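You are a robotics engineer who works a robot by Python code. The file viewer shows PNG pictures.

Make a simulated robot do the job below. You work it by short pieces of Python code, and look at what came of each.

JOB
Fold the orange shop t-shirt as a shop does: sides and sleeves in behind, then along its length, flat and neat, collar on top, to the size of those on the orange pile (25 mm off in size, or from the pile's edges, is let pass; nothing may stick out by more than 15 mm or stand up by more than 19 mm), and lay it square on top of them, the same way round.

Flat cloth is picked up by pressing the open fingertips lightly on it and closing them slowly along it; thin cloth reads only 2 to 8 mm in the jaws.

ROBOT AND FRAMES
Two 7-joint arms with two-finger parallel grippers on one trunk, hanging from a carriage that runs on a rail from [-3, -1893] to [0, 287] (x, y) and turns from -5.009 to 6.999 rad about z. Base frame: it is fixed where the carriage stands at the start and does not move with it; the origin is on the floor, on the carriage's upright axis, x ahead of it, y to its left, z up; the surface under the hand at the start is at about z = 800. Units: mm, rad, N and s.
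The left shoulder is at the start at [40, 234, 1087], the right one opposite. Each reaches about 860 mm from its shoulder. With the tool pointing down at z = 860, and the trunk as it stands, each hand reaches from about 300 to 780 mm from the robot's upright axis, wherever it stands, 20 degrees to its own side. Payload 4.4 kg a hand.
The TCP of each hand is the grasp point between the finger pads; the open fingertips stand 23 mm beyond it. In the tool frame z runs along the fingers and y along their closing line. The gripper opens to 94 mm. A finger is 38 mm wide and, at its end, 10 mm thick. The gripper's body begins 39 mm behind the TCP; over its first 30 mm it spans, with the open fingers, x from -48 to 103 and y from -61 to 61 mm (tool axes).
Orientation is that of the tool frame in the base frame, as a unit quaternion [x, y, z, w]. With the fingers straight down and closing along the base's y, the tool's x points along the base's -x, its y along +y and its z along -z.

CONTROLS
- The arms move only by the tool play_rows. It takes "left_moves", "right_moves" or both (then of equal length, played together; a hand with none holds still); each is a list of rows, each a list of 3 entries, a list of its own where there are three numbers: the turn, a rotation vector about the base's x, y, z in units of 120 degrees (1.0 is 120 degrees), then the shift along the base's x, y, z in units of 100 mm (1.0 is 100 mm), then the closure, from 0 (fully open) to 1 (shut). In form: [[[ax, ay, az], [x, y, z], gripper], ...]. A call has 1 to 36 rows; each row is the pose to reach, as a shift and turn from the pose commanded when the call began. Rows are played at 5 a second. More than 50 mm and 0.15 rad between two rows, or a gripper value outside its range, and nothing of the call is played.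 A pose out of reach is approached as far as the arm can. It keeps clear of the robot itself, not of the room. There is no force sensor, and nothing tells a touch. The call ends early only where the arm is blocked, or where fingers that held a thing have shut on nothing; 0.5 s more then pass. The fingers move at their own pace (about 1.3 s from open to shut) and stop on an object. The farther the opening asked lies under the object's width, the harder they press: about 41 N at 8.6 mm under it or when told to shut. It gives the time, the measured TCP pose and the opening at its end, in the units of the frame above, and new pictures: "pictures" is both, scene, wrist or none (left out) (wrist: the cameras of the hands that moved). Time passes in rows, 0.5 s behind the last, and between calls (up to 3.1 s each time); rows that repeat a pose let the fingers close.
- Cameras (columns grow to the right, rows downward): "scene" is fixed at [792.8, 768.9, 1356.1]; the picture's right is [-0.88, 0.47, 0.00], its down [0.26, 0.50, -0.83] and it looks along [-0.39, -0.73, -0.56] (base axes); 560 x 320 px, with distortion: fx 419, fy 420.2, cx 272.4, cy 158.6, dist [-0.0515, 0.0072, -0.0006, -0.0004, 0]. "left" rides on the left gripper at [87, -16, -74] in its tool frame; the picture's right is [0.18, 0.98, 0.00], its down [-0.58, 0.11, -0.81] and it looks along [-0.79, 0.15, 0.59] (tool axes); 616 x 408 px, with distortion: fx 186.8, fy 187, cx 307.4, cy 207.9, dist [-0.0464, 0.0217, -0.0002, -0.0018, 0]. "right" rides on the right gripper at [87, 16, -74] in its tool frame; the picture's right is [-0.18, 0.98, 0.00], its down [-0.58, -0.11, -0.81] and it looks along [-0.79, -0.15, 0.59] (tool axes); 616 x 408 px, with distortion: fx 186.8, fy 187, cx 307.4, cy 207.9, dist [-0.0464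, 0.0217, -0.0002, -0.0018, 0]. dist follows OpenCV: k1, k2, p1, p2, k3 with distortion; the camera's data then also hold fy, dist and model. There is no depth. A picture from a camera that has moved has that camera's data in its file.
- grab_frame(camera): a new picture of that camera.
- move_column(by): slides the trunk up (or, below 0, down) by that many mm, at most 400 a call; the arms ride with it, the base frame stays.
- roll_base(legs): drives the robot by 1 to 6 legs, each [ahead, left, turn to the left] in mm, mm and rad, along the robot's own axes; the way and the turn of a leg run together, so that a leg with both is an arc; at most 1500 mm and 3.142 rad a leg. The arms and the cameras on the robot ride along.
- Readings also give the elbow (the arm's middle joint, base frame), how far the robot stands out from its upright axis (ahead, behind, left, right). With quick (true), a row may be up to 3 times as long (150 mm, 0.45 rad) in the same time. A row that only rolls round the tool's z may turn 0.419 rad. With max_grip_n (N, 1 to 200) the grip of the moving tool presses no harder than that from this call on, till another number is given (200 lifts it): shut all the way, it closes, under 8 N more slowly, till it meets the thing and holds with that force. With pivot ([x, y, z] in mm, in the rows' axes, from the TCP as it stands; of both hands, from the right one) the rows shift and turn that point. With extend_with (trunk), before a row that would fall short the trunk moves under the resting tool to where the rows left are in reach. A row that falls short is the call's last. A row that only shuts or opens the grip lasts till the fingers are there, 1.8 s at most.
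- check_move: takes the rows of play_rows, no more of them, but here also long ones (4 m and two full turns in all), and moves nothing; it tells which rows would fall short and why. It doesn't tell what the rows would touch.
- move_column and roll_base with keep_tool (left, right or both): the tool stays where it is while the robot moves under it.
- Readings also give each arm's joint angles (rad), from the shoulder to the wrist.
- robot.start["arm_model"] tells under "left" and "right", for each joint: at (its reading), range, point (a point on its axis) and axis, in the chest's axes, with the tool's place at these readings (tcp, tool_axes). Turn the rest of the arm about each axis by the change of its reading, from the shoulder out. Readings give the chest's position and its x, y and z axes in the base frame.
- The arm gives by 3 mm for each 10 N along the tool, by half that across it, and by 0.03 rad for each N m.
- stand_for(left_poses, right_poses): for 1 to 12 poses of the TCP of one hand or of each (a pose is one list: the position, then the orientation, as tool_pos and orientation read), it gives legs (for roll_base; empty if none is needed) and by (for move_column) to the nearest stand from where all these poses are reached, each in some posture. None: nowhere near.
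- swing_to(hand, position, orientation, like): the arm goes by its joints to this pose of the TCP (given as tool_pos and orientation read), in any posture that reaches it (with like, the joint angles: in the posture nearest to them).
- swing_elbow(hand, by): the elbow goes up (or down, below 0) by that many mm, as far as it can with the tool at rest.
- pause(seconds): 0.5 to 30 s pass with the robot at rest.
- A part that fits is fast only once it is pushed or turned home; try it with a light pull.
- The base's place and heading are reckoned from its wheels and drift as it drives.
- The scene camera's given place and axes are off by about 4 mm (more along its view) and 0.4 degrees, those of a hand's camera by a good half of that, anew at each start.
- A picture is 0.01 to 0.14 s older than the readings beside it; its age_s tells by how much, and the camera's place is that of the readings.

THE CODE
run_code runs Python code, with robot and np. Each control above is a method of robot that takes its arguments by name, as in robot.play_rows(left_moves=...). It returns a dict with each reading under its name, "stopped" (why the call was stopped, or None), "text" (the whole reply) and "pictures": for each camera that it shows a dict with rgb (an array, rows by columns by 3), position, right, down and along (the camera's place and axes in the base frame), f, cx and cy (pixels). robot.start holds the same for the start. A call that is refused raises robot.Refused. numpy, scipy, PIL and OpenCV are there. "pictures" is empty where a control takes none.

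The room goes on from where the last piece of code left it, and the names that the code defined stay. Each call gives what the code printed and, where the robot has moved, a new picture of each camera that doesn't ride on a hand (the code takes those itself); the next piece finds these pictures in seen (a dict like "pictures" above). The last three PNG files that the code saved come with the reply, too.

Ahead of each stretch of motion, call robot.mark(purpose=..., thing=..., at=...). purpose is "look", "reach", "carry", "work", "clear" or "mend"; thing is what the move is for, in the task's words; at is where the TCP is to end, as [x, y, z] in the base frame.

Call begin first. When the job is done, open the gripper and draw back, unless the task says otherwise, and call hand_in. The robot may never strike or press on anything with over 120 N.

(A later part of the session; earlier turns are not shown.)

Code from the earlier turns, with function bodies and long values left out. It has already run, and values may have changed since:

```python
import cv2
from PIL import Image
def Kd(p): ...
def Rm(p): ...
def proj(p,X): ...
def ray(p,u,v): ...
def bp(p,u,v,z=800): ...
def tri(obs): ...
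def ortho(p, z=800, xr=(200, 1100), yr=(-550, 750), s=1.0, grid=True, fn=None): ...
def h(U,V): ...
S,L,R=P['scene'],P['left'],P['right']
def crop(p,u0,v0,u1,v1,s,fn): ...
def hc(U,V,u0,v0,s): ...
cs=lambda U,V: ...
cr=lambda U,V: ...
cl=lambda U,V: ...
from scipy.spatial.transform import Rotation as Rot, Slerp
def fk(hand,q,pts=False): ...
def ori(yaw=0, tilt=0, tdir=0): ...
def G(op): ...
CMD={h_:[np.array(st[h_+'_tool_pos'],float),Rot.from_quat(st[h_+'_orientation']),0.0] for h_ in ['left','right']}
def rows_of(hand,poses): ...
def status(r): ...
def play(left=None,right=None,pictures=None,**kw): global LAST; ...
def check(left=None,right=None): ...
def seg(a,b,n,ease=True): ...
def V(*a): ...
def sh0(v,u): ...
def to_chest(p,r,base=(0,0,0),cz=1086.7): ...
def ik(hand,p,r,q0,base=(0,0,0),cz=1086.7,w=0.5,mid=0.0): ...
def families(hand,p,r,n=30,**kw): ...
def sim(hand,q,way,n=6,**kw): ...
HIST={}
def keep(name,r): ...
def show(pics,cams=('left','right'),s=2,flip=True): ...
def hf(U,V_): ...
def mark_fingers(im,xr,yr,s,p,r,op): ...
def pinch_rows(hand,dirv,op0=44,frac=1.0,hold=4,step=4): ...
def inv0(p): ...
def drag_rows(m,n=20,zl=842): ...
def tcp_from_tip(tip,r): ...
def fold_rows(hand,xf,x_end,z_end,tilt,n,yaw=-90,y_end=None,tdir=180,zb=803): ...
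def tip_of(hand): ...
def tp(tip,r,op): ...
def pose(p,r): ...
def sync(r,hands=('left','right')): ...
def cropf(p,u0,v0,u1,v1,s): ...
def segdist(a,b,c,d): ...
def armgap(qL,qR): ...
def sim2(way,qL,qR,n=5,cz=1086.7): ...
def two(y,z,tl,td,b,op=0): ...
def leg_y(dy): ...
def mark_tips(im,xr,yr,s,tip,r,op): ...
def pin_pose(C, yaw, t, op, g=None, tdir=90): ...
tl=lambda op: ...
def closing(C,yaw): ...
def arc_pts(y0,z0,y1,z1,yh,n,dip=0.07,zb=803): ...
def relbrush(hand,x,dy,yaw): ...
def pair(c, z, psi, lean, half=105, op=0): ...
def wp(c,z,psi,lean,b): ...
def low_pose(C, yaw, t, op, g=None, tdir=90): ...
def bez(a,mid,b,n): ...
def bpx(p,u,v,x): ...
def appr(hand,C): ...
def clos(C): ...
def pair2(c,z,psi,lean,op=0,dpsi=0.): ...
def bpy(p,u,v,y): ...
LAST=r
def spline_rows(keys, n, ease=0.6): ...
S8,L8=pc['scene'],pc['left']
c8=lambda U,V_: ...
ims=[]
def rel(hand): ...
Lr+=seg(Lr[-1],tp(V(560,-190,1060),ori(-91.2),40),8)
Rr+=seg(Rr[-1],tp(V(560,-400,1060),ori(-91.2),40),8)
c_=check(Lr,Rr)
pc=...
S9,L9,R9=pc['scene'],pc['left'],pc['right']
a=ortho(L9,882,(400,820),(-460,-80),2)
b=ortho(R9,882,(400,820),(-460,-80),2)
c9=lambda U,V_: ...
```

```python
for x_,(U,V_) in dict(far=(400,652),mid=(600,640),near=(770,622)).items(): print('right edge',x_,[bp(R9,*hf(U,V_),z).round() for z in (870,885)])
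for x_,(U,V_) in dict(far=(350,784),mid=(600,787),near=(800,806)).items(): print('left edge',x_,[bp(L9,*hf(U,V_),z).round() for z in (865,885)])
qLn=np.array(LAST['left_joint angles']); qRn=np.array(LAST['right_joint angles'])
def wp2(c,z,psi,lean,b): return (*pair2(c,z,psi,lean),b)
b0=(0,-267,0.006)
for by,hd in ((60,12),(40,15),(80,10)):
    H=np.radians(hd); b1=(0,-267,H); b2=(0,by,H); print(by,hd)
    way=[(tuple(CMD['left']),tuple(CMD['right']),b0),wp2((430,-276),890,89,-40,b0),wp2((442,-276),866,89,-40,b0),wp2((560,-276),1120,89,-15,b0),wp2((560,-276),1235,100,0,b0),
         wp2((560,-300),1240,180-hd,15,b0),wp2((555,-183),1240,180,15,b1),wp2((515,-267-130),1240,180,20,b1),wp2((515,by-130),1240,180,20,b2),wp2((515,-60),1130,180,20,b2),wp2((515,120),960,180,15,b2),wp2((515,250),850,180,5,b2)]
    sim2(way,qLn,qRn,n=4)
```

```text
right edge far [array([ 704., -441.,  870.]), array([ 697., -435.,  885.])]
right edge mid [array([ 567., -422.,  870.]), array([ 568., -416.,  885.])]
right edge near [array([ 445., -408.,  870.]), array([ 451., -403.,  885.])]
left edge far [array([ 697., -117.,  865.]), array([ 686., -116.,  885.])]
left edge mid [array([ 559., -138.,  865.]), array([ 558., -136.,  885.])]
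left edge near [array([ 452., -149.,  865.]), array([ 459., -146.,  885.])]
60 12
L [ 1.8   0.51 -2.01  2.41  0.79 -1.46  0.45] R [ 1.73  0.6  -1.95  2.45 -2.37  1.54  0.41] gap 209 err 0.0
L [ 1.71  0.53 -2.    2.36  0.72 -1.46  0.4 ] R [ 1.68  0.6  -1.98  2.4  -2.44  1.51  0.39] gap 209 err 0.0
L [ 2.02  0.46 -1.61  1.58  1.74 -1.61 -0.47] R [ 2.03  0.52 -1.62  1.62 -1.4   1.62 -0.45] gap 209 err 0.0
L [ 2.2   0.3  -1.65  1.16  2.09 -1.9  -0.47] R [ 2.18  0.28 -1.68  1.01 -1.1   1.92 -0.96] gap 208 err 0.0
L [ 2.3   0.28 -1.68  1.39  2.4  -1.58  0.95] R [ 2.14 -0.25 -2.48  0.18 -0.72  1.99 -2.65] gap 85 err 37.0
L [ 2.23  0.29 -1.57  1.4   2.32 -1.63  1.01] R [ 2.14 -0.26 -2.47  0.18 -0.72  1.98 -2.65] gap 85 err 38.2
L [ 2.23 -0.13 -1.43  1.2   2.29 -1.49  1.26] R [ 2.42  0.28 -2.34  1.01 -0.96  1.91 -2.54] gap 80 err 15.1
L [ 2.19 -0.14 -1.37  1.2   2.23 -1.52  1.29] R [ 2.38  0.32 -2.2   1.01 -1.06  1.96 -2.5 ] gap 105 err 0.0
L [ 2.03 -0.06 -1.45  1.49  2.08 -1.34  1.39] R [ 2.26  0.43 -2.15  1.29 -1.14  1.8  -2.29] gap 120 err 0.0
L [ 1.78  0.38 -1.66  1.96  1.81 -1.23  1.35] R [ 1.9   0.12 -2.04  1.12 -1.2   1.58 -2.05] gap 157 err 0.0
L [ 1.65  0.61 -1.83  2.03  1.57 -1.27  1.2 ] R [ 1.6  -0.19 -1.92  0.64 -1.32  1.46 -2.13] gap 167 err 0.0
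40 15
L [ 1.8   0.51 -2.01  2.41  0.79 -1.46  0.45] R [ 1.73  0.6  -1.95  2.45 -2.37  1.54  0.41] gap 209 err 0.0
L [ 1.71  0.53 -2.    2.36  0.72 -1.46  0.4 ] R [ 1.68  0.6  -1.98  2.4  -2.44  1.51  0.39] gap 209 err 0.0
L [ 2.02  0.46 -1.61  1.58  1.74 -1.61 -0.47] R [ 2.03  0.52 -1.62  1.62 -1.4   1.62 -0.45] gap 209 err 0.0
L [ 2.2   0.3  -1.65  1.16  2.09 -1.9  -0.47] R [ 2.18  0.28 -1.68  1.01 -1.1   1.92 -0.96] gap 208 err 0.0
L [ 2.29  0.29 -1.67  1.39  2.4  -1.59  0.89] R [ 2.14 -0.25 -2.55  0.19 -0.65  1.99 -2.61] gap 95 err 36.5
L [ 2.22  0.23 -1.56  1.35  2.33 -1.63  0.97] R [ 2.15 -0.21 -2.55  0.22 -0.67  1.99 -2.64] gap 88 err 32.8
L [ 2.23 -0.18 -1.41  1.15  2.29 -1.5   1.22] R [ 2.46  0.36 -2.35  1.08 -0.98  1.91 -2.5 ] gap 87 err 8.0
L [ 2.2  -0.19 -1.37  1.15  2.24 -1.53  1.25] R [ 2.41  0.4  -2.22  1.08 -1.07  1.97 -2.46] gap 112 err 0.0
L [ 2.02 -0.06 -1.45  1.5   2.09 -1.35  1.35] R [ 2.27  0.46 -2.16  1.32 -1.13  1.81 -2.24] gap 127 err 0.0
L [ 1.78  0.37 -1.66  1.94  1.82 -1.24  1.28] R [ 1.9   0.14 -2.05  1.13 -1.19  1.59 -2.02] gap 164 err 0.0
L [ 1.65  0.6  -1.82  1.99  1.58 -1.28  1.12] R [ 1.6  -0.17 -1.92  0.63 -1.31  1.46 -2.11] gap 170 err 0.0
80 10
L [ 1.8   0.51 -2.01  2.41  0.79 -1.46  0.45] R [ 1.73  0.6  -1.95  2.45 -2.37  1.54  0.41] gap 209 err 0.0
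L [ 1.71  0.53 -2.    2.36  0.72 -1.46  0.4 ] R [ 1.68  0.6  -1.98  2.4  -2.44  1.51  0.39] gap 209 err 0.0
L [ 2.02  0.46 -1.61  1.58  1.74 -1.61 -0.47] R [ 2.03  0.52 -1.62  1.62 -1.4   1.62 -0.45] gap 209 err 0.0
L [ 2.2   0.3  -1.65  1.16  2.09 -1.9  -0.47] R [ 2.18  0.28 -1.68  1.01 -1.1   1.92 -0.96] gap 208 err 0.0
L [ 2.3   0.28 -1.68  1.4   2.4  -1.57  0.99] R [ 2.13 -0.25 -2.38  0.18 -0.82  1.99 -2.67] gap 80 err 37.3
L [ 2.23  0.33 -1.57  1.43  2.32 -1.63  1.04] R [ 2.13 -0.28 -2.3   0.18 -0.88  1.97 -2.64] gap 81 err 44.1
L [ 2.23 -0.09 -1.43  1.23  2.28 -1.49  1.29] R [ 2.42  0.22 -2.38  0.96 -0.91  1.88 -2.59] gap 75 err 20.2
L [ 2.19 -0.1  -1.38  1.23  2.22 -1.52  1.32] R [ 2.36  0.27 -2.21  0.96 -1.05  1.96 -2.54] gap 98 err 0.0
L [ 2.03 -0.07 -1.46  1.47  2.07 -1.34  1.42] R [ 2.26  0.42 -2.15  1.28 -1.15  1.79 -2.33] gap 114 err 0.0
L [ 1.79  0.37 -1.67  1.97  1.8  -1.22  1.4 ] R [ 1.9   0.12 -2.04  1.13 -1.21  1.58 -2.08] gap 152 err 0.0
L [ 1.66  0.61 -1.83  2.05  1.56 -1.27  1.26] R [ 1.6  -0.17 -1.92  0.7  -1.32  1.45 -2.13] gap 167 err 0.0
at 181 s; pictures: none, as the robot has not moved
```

```python
qa,qb=sim2([(tuple(CMD['left']),tuple(CMD['right']),b0),wp2((442,-276),866,89,-40,b0),wp2((540,-276),1225,89,0,b0)],qLn,qRn,n=4)
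for by,hd,cz in ((30,20,1087),(0,25,1087),(30,20,1160)):
    H=np.radians(hd); b1=(0,by,0,cz); b2=(0,by,H,cz); print(by,hd,cz)
    cc=Rot.from_euler('z',H).apply([540,-9,0])[:2]+[0,by]
    way=[wp2((540,by-9),1225,89,0,b1),wp2(cc,1225,89+hd,0,b2),wp2((520,60),1190,150,8,b2),wp2((515,-50),1165,180,15,b2),wp2((515,-20),1090,180,18,b2),wp2((515,120),960,180,15,b2),wp2((515,250),850,180,5,b2),wp2((515,-45),810,180,-6,b2),wp2((515,160),1050,180,0,b2)]
    sim2(way,qa,qb,n=4)
```

```text
L [ 1.74  0.51 -2.03  2.36  0.72 -1.44  0.43] R [ 1.67  0.6  -1.97  2.4  -2.44  1.51  0.39] gap 209 err 0.0
L [ 2.15  0.32 -1.58  1.2   2.04 -1.92 -0.64] R [ 2.15  0.38 -1.58  1.25 -1.11  1.93 -0.6 ] gap 209 err 0.0
30 20 1087
L [ 2.2   0.32 -1.69  1.2   2.11 -1.87 -0.66] R [ 2.24  0.37 -1.73  1.24 -1.    1.84 -0.65] gap 206 err 0.0
L [ 2.25  0.12 -1.68  1.39  2.37 -1.62  0.41] R [ 2.2   0.49 -1.86  1.18 -1.07  1.94 -1.61] gap 196 err 0.0
L [ 2.23 -0.14 -1.57  1.36  2.33 -1.38  1.16] R [ 2.26  0.59 -1.99  1.33 -1.18  1.92 -2.17] gap 161 err 0.0
L [ 2.04 -0.03 -1.56  1.58  2.13 -1.26  1.25] R [ 2.17  0.54 -2.05  1.41 -1.2   1.8  -2.07] gap 164 err 0.0
L [ 1.82  0.29 -1.7   1.88  1.88 -1.2   1.18] R [ 1.9   0.26 -2.01  1.22 -1.24  1.61 -1.94] gap 179 err 0.0
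L [ 1.68  0.5  -1.86  1.91  1.63 -1.24  1.04] R [ 1.61 -0.03 -1.91  0.78 -1.33  1.44 -2.01] gap 181 err 0.0
L [ 1.55 -0.32 -1.82  1.45  1.56 -1.43  1.43] R [ 1.6   0.86 -1.88  1.65 -1.52  1.19 -2.03] gap 182 err 0.0
L [ 1.91  0.27 -1.54  1.79  1.91 -1.62  1.18] R [ 1.9   0.29 -1.73  1.15 -1.26  1.64 -1.95] gap 187 err 0.0
0 25 1087
L [ 2.2   0.32 -1.68  1.2   2.11 -1.87 -0.66] R [ 2.24  0.37 -1.73  1.24 -1.    1.85 -0.65] gap 204 err 0.0
L [ 2.24  0.08 -1.67  1.34  2.36 -1.64  0.32] R [ 2.22  0.55 -1.87  1.23 -1.07  1.95 -1.53] gap 199 err 0.0
L [ 2.22 -0.15 -1.56  1.35  2.34 -1.39  1.08] R [ 2.28  0.64 -2.    1.38 -1.17  1.94 -2.09] gap 171 err 0.0
L [ 2.03 -0.04 -1.55  1.57  2.15 -1.28  1.16] R [ 2.19  0.59 -2.07  1.45 -1.19  1.82 -2.  ] gap 174 err 0.0
L [ 1.8   0.26 -1.69  1.82  1.9  -1.23  1.07] R [ 1.9   0.31 -2.02  1.23 -1.23  1.61 -1.89] gap 186 err 0.0
L [ 1.67  0.45 -1.84  1.83  1.65 -1.26  0.92] R [ 1.61  0.02 -1.91  0.78 -1.33  1.44 -1.97] gap 185 err 0.0
L [ 1.55 -0.33 -1.82  1.46  1.55 -1.43  1.36] R [ 1.61  0.92 -1.89  1.7  -1.54  1.18 -1.95] gap 189 err 0.0
L [ 1.9   0.24 -1.54  1.74  1.9  -1.62  1.08] R [ 1.9   0.34 -1.74  1.17 -1.26  1.65 -1.9 ] gap 192 err 0.0
30 20 1160
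L [ 2.1   0.4  -1.69  1.39  2.04 -1.75 -0.57] R [ 2.13  0.44 -1.72  1.43 -1.08  1.73 -0.56] gap 206 err 0.0
L [ 2.14  0.15 -1.69  1.55  2.25 -1.5   0.49] R [ 2.09  0.57 -1.83  1.35 -1.15  1.84 -1.52] gap 196 err 0.0
L [ 2.11 -0.13 -1.61  1.5   2.2  -1.26  1.23] R [ 2.14  0.65 -1.95  1.47 -1.26  1.83 -2.08] gap 173 err 0.0
L [ 1.93 -0.03 -1.63  1.67  2.   -1.17  1.3 ] R [ 2.04  0.58 -2.02  1.5  -1.29  1.72 -2.  ] gap 175 err 0.0
L [ 1.71  0.28 -1.79  1.89  1.74 -1.11  1.2 ] R [ 1.76  0.27 -1.99  1.23 -1.35  1.55 -1.9 ] gap 186 err 0.0
L [ 1.55  0.47 -1.92  1.86  1.5  -1.16  1.04] R [ 1.47 -0.07 -1.88  0.68 -1.44  1.38 -2.05] gap 177 err 0.0
L [ 1.37 -0.33 -1.86  1.36  1.4  -1.42  1.4 ] R [ 1.44  0.83 -1.85  1.57 -1.61  1.1  -2.04] gap 183 err 0.0
L [ 1.76  0.28 -1.57  1.86  1.76 -1.57  1.23] R [ 1.77  0.32 -1.71  1.23 -1.36  1.57 -1.9 ] gap 188 err 0.0
at 181 s; pictures: none, as the robot has not moved
```

```python
robot.mark(purpose='mend',thing='orange t-shirt, take it off the pile to tighten its side folds',at=[428.,-378.,883.])
CL=V(440,-175,862); CR=V(440,-378,862)
def appr2(hand,C):
    g0=low_pose(C+[-20,0,14],-91,38,58,tdir=-1)
    a=bez(CMD[hand],V(440,C[1],1010),g0,14)
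    a+=seg(a[-1],low_pose(C+[-12,0,1],-91,40,58,tdir=-1),2,False)
    a+=seg(a[-1],low_pose(C,-91,40,58,tdir=-1),3,False)
    a+=[low_pose(C,-91,40,o,tdir=-1) for o in (54,50,46,42,38,34,30,26,22,18)]
    return a+[low_pose(C+[0,0,1],-91,40,13,1.0,tdir=-1)]*3
Lr=appr2('left',CL);Rr=appr2('right',CR)
c_=check(Lr,Rr)
if 'every row' in c_['text']:
    r=play(Lr,Rr,pictures='both'); pc=keep('pinch5',r); show(pc); crop(pc['scene'],50,30,270,170,6,'c1.png')
```

```text
every row is in reach
wall 118.0
t 187.6 stopped None base [-2.1, -267.2, 0.006] chest [-0.2, -267.5, 1087.2]
  left [ 429.9 -176.3  885.5] err [-0.3 -1.5  0.7] [0.  0.1 0.1] open 6.5 q [1.906, 0.415, -2.203, 2.354, 0.757, -1.312, 0.572] elb [378.0, 96.0, 1186.0]
  right [ 430.4 -378.4  885.6] err [ 0.2 -0.6  0.8] [-0.  -0.1 -0.1] open 7.2 q [1.785, 0.543, -2.086, 2.381, -2.416, 1.428, 0.469] elb [371.0, -671.0, 1144.0]
at 189 s; pictures: scene, v_left.png, v_right.png, c1.png
```

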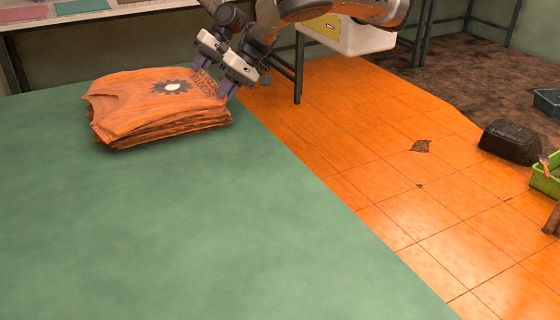

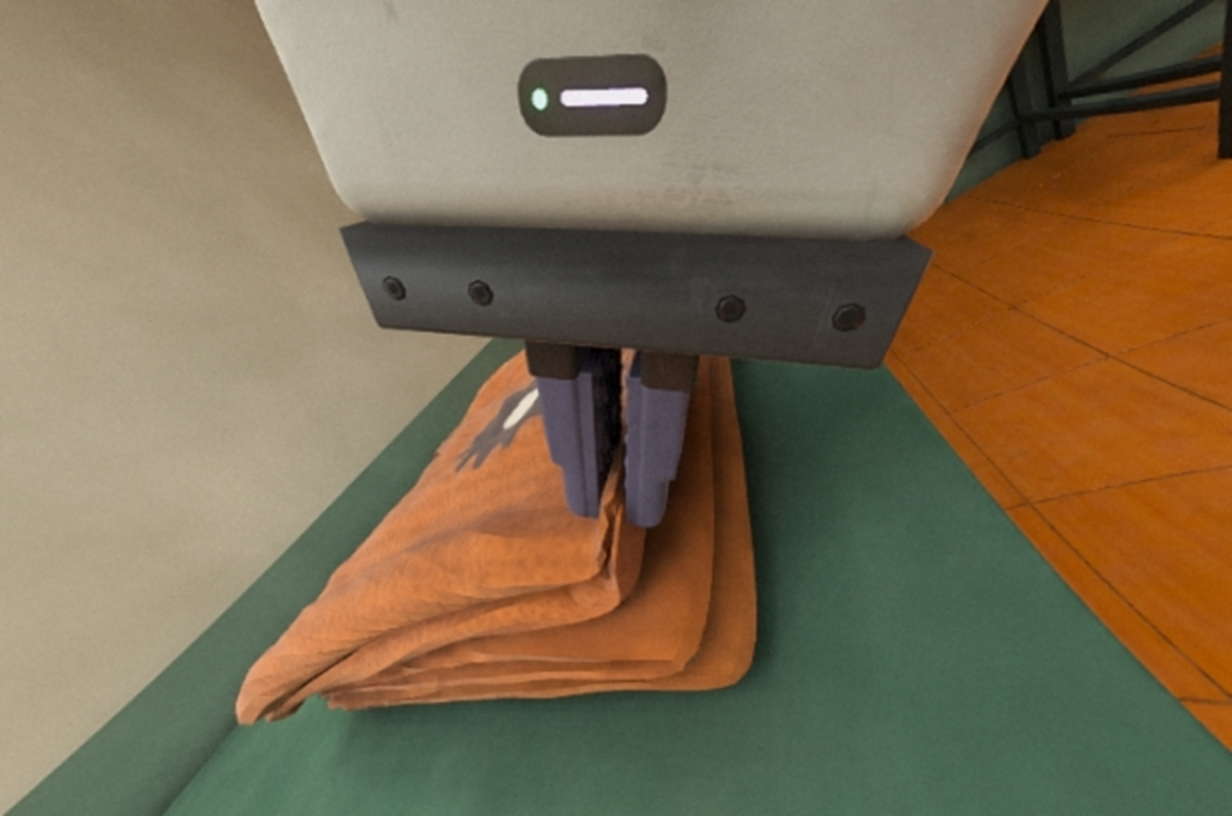

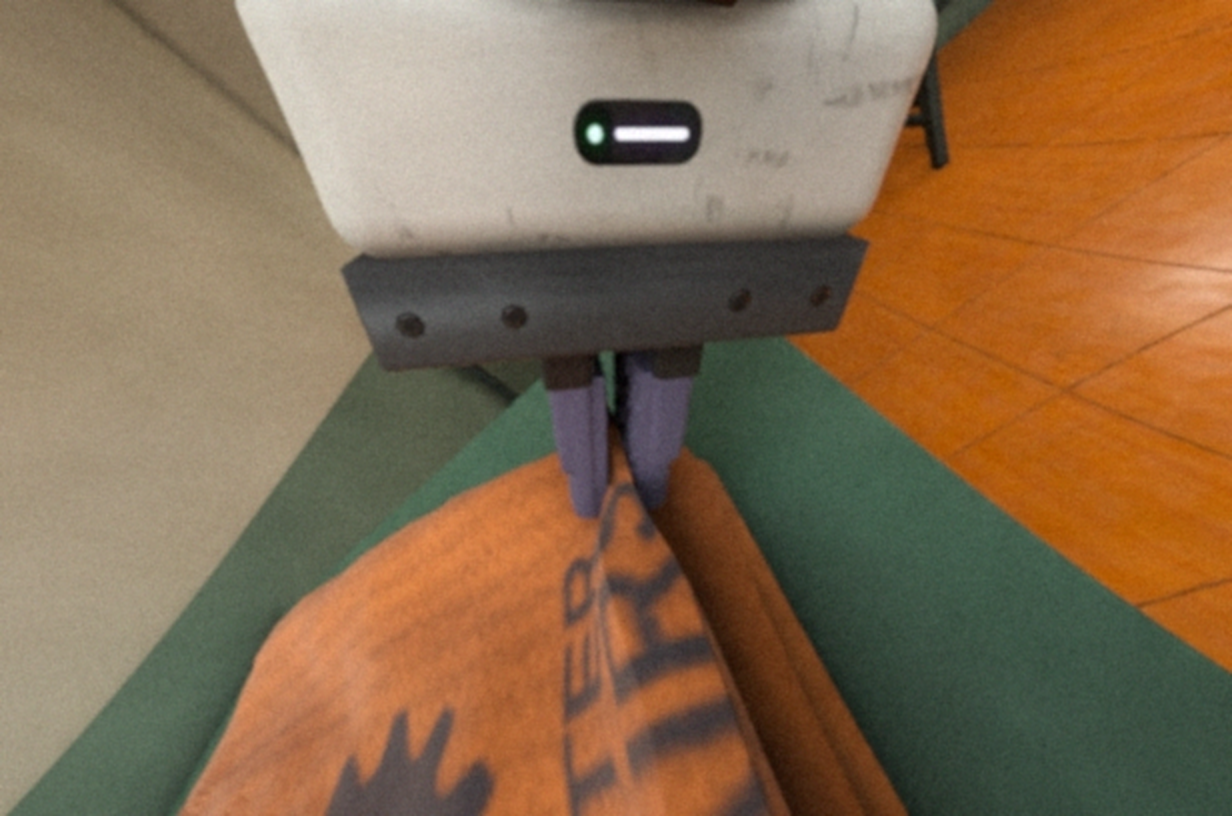

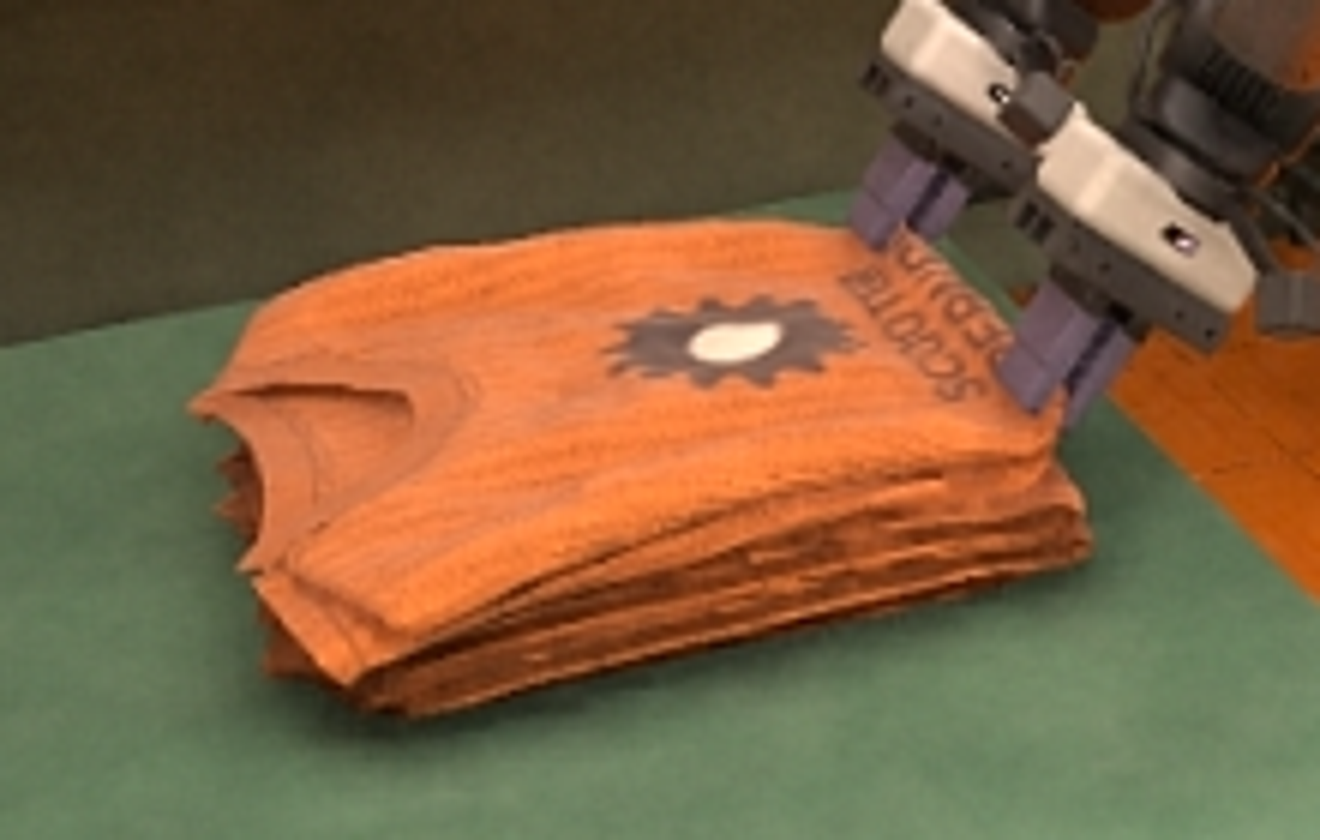

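```python
tL=tip_of('left');tR=tip_of('right'); half=np.linalg.norm((tL-tR)[:2])/2; c0=(tL+tR)/2; print(c0,half)
n=22;Lr=[];Rr=[]
for i in range(1,n+1):
    s=i/n; s=0.3*s+0.7*(3*s*s-2*s**3)
    c=(1-s)**2*c0+2*s*(1-s)*V(560,-276,1060)+s*s*V(560,-276,1235)
    a,b=pair2(c[:2],c[2],89+1*min(1,3*s)*0,-40+35*s,dpsi=1*(1-s)); Lr.append(a);Rr.append(b)
c_=check(Lr,Rr)
robot.mark(purpose='mend',thing='orange t-shirt, back onto the table',at=[620.,250.,873.])
if 'every row' in c_['text']:
    r=play(Lr,Rr,pictures='scene'); crop(r['pictures']['scene'],50,0,290,170,5,'c1.png')
```

```text
[ 444.97853051 -276.58690057  867.17811946] 101.49999999999999
every row is in reach
wall 271.7
t 194.2 stopped None base [-2.1, -267.2, 0.006] chest [-0.4, -267.4, 1086.8]
  left [ 558.7 -175.8 1258.4] err [-1.1 -1.3  0.5] [ 0.1  0.1 -0.2] open 6.2 q [2.283, 0.283, -1.822, 1.148, 2.145, -1.761, -0.745] elb [322.0, 43.0, 1322.0]
  right [ 556.1 -378.2 1258.7] err [-0.1 -0.8  0.8] [-0.  -0.4  0. ] open 7.0 q [2.229, 0.349, -1.703, 1.199, -1.098, 1.822, -0.679] elb [330.0, -600.0, 1305.0]
at 195 s; pictures: scene, c1.png
```

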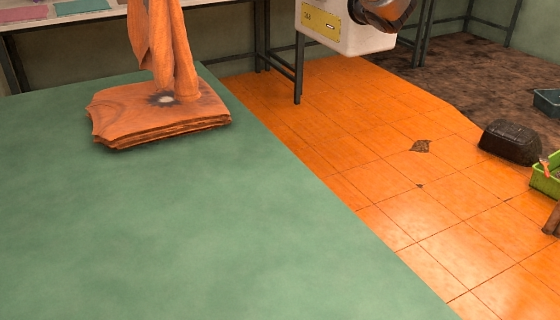

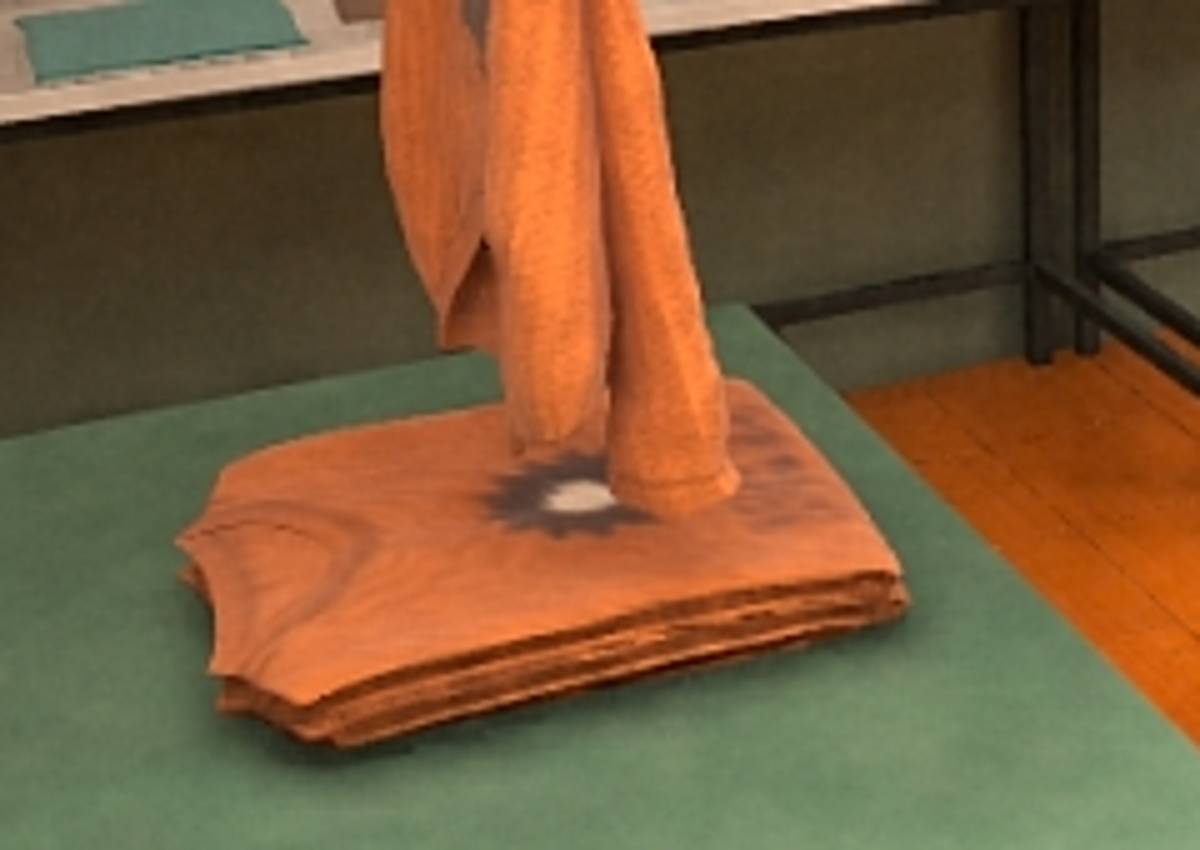

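```python
r=robot.grab_frame(camera='scene'); Sn=r['pictures']['scene']; print(r['text'][:600])
def cr2(p): return np.array(Image.fromarray(p['rgb'][60:165,70:245]).resize((175*6,105*6),Image.BICUBIC))
Image.fromarray(np.vstack([cr2(S),cr2(Sn)])).save('a.png')
Image.fromarray(np.hstack([ortho(S,855,(400,820),(-470,-60),2),ortho(Sn,855,(400,820),(-470,-60),2)])).save('b.png')
print(tip_of('left'),tip_of('right'))
```

```text
taken
[ 561.77141925 -174.51545894 1235.        ] [ 558.22858075 -377.48454106 1235.        ]
at 195 s; pictures: a.png, b.png
```

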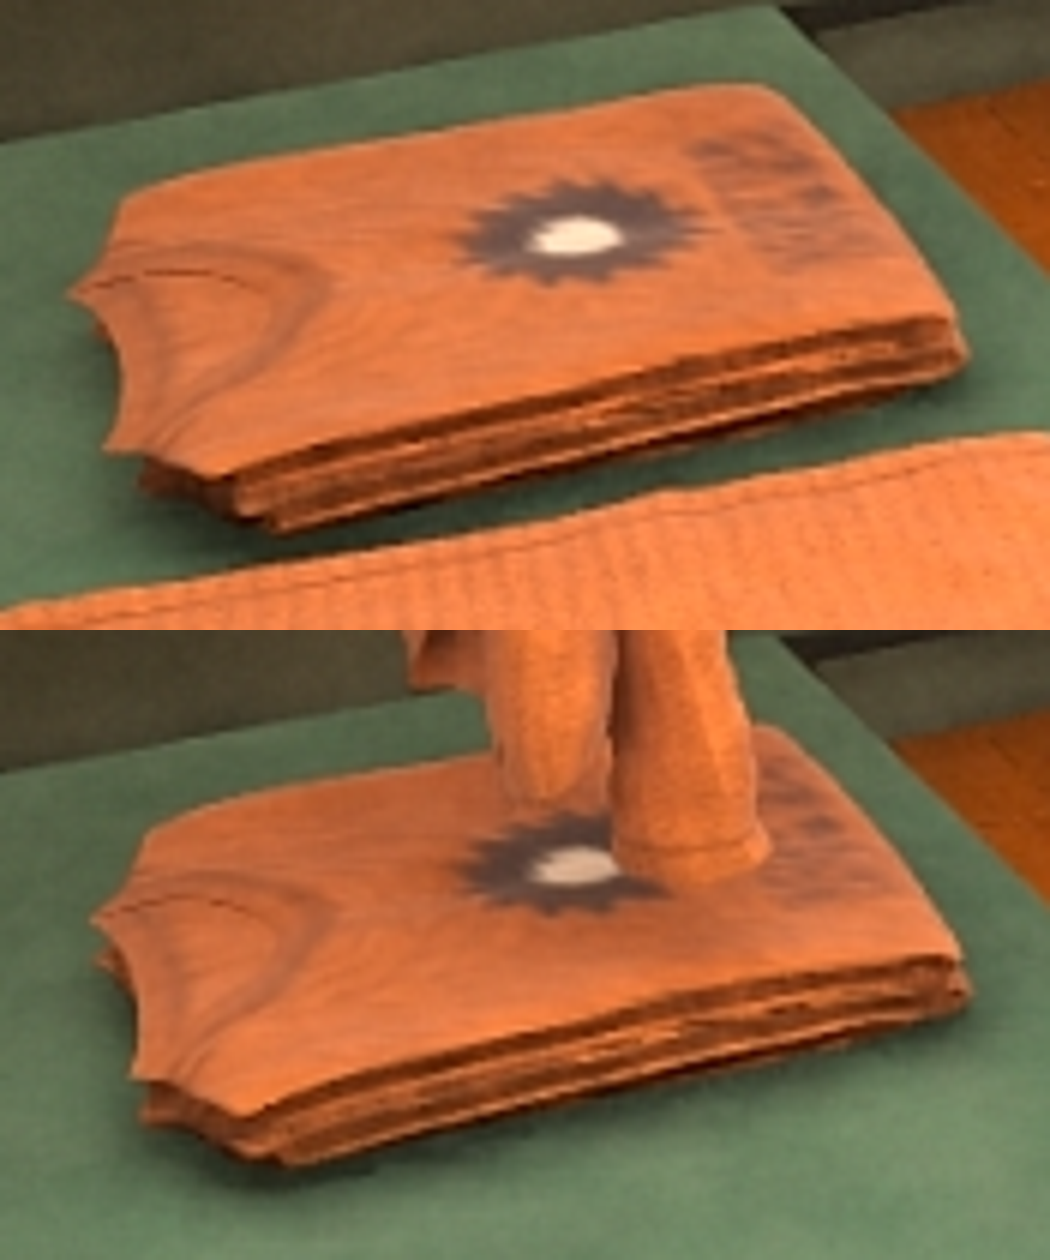

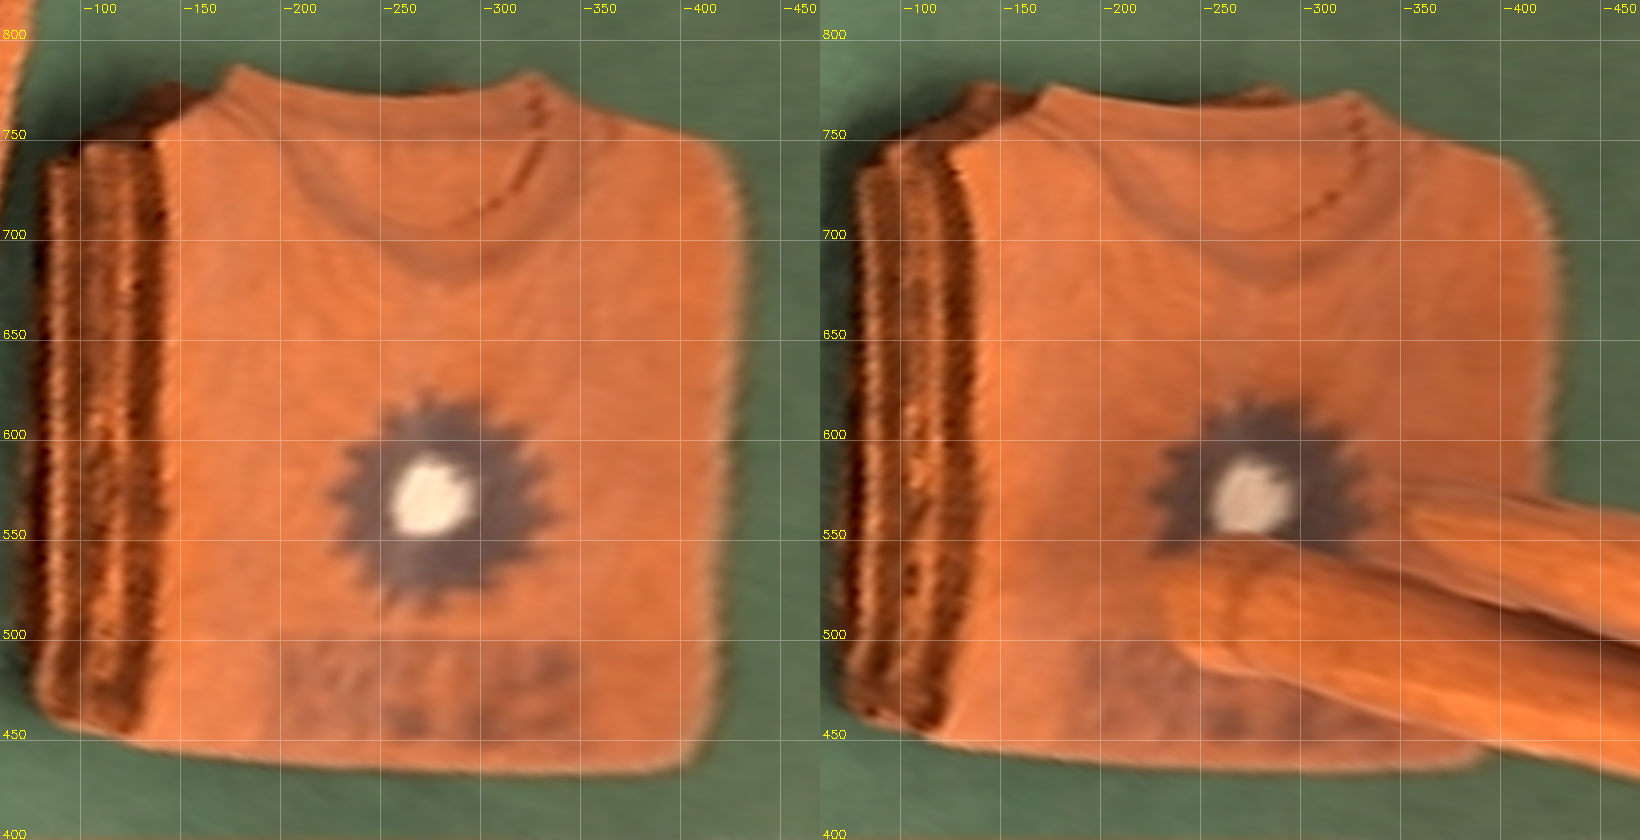

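```python
import time
print(list(HIST.keys()))
pics={}
for c in ['scene','left','right']:
    r=robot.grab_frame(camera=c); pics[c]=r['pictures'][c]
show(pics,('scene','left','right'))
status(LAST)
```

```text
['pre1', 'touch1', 'pinch1', 'drag1', 'fold1', 'rel1', 'sweep1', 'pre2', 'pinch2', 'pre2r', 'pinch2r', 'fold2', 'sweep2', 'comb0', 'comb1', 'pre3', 'pinch3', 'lift3', 'apex3', 'fold3', 'brush3', 'mid4', 'pre4', 'pinch4', 'lift4', 'turn4', 'over4', 'lay1', 'lay2', 'lay3', 'lay4', 'rel4', 'pinch5']
t 194.2 stopped None base [-2.1, -267.2, 0.006] chest [-0.4, -267.4, 1086.8]
  left [ 558.7 -175.8 1258.4] err [-1.1 -1.3  0.5] [ 0.1  0.1 -0.2] open 6.2 q [2.283, 0.283, -1.822, 1.148, 2.145, -1.761, -0.745] elb [322.0, 43.0, 1322.0]
  right [ 556.1 -378.2 1258.7] err [-0.1 -0.8  0.8] [-0.  -0.4  0. ] open 7.0 q [2.229, 0.349, -1.703, 1.199, -1.098, 1.822, -0.679] elb [330.0, -600.0, 1305.0]
at 195 s; pictures: v_scene.png, v_left.png, v_right.png
```

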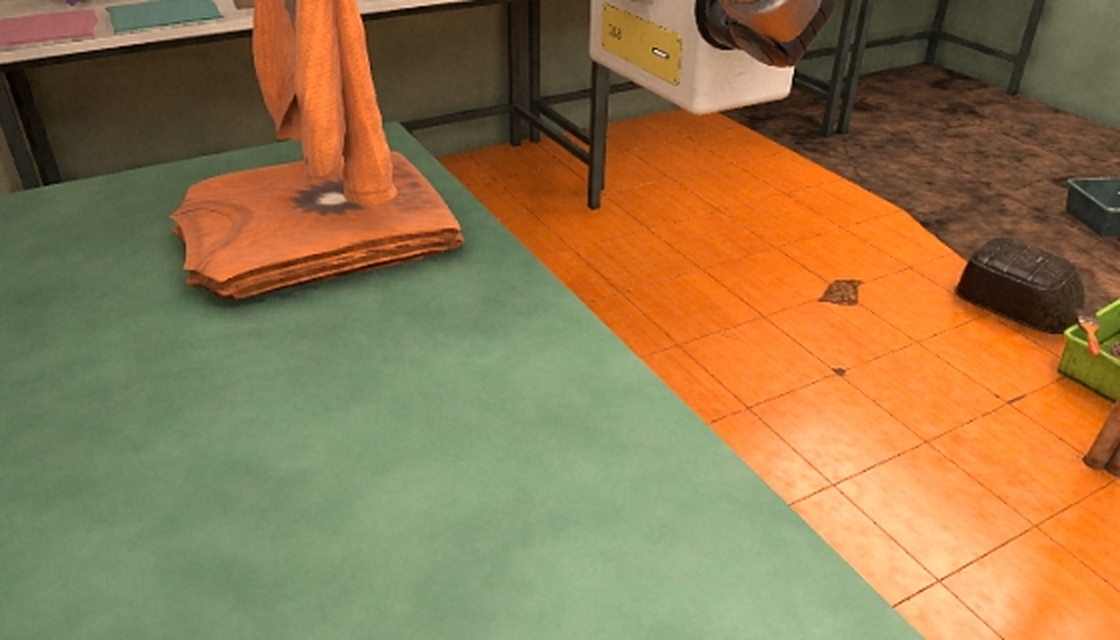

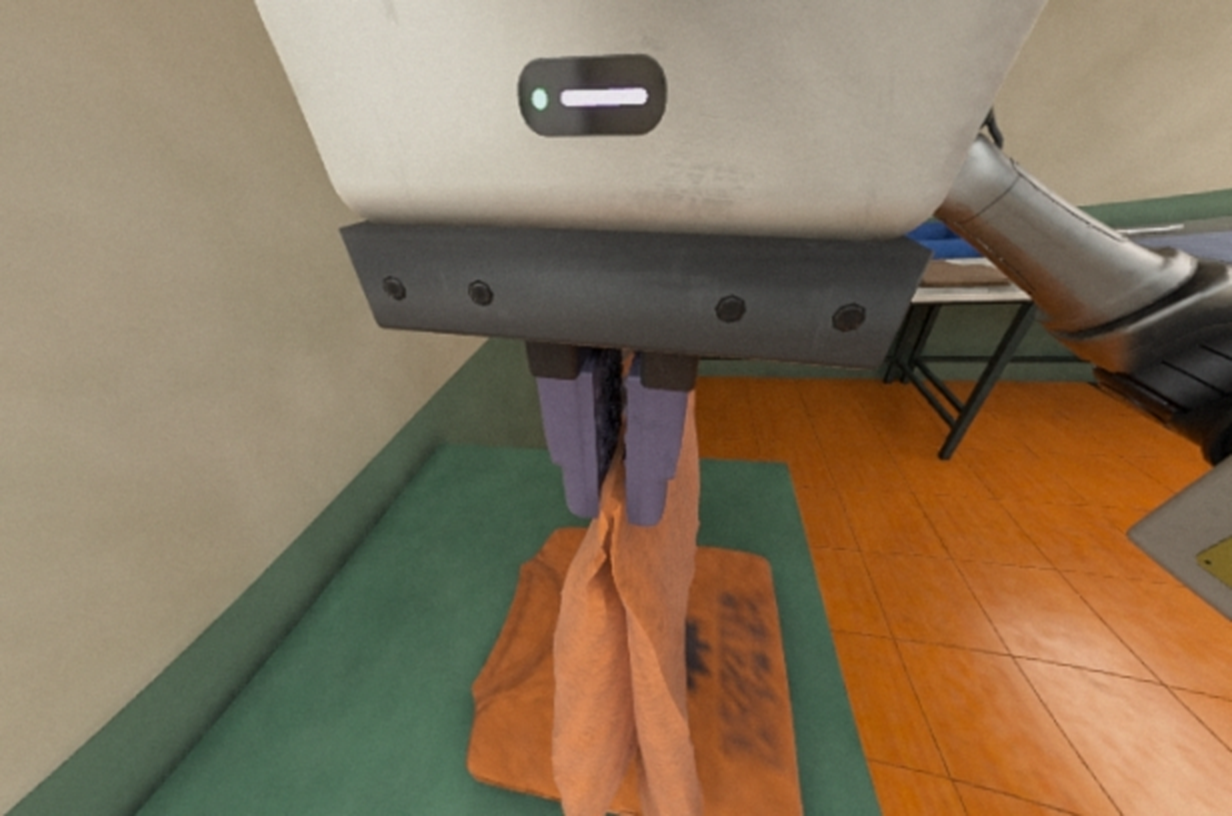

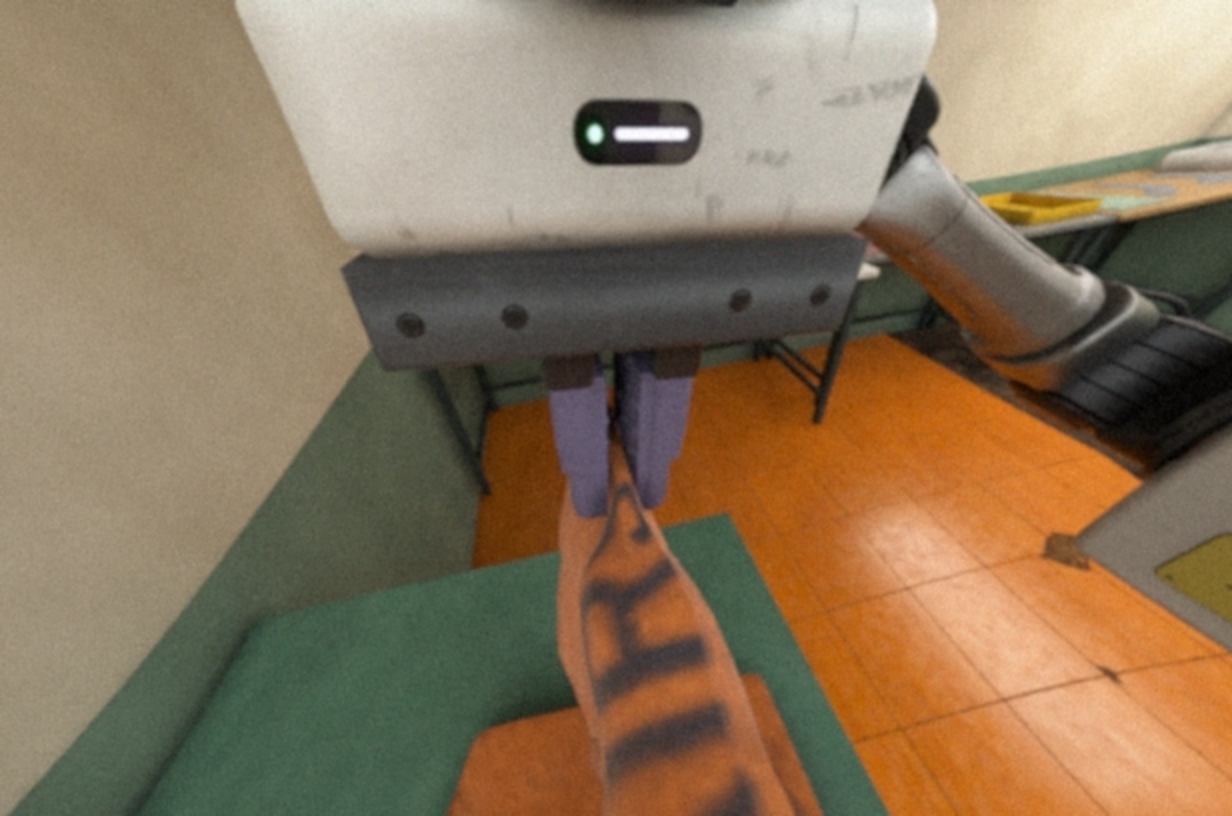

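```python
def sheet(names,cam,fn,s=1.0,cols=2):
    ims=[]
    for n in names:
        if cam in HIST[n]:
            im=HIST[n][cam]['rgb']
            if cam!='scene': im=im[::-1,::-1]
            im=cv2.resize(im,None,fx=s,fy=s,interpolation=cv2.INTER_CUBIC).copy()
            cv2.putText(im,n,(5,20),0,0.7,(255,255,0),2); ims.append(im)
    while len(ims)%cols: ims.append(np.zeros_like(ims[0]))
    Image.fromarray(np.vstack([np.hstack(ims[i:i+cols]) for i in range(0,len(ims),cols)])).save(fn)
print({k:list(v.keys()) for k,v in HIST.items()})
sheet(['drag1','sweep1','sweep2','comb1','fold3','brush3','lift4','rel4'],'scene','a.png',1.3)
sheet(['sweep2','comb1','pre3','brush3','pre4','rel4'],'left','b.png',1.2)
sheet(['sweep2','comb1','pre3','brush3','pre4','rel4'],'right','c.png',1.2)
```

```text
{'pre1': ['scene', 'right', 'left'], 'touch1': ['scene', 'right', 'left'], 'pinch1': ['scene', 'right', 'left'], 'drag1': ['scene', 'right', 'left'], 'fold1': ['scene', 'right', 'left'], 'rel1': ['scene', 'right', 'left'], 'sweep1': ['scene', 'right', 'left'], 'pre2': ['left'], 'pinch2': ['left'], 'pre2r': ['right', 'left'], 'pinch2r': ['right'], 'fold2': ['scene', 'right', 'left'], 'sweep2': ['scene', 'right', 'left'], 'comb0': ['scene', 'left'], 'comb1': ['scene', 'left'], 'pre3': ['scene', 'right', 'left'], 'pinch3': ['scene', 'right', 'left'], 'lift3': ['scene', 'right', 'left'], 'apex3': ['left', 'right'], 'fold3': ['scene', 'right', 'left'], 'brush3': ['scene', 'right', 'left'], 'mid4': ['right', 'left'], 'pre4': ['scene', 'right', 'left'], 'pinch4': ['scene', 'right', 'left'], 'lift4': ['scene', 'right', 'left'], 'turn4': ['left', 'right', 'scene'], 'over4': ['left', 'right', 'scene'], 'lay1': ['scene', 'right', 'left'], 'lay2': ['scene', 'right', 'left'], 'lay3': ['scene',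 'right', 'left'], 'lay4': ['scene', 'right', 'left'], 'rel4': ['scene', 'right', 'left'], 'pinch5': ['scene', 'right', 'left']}
at 195 s; pictures: a.png, b.png, c.png
```

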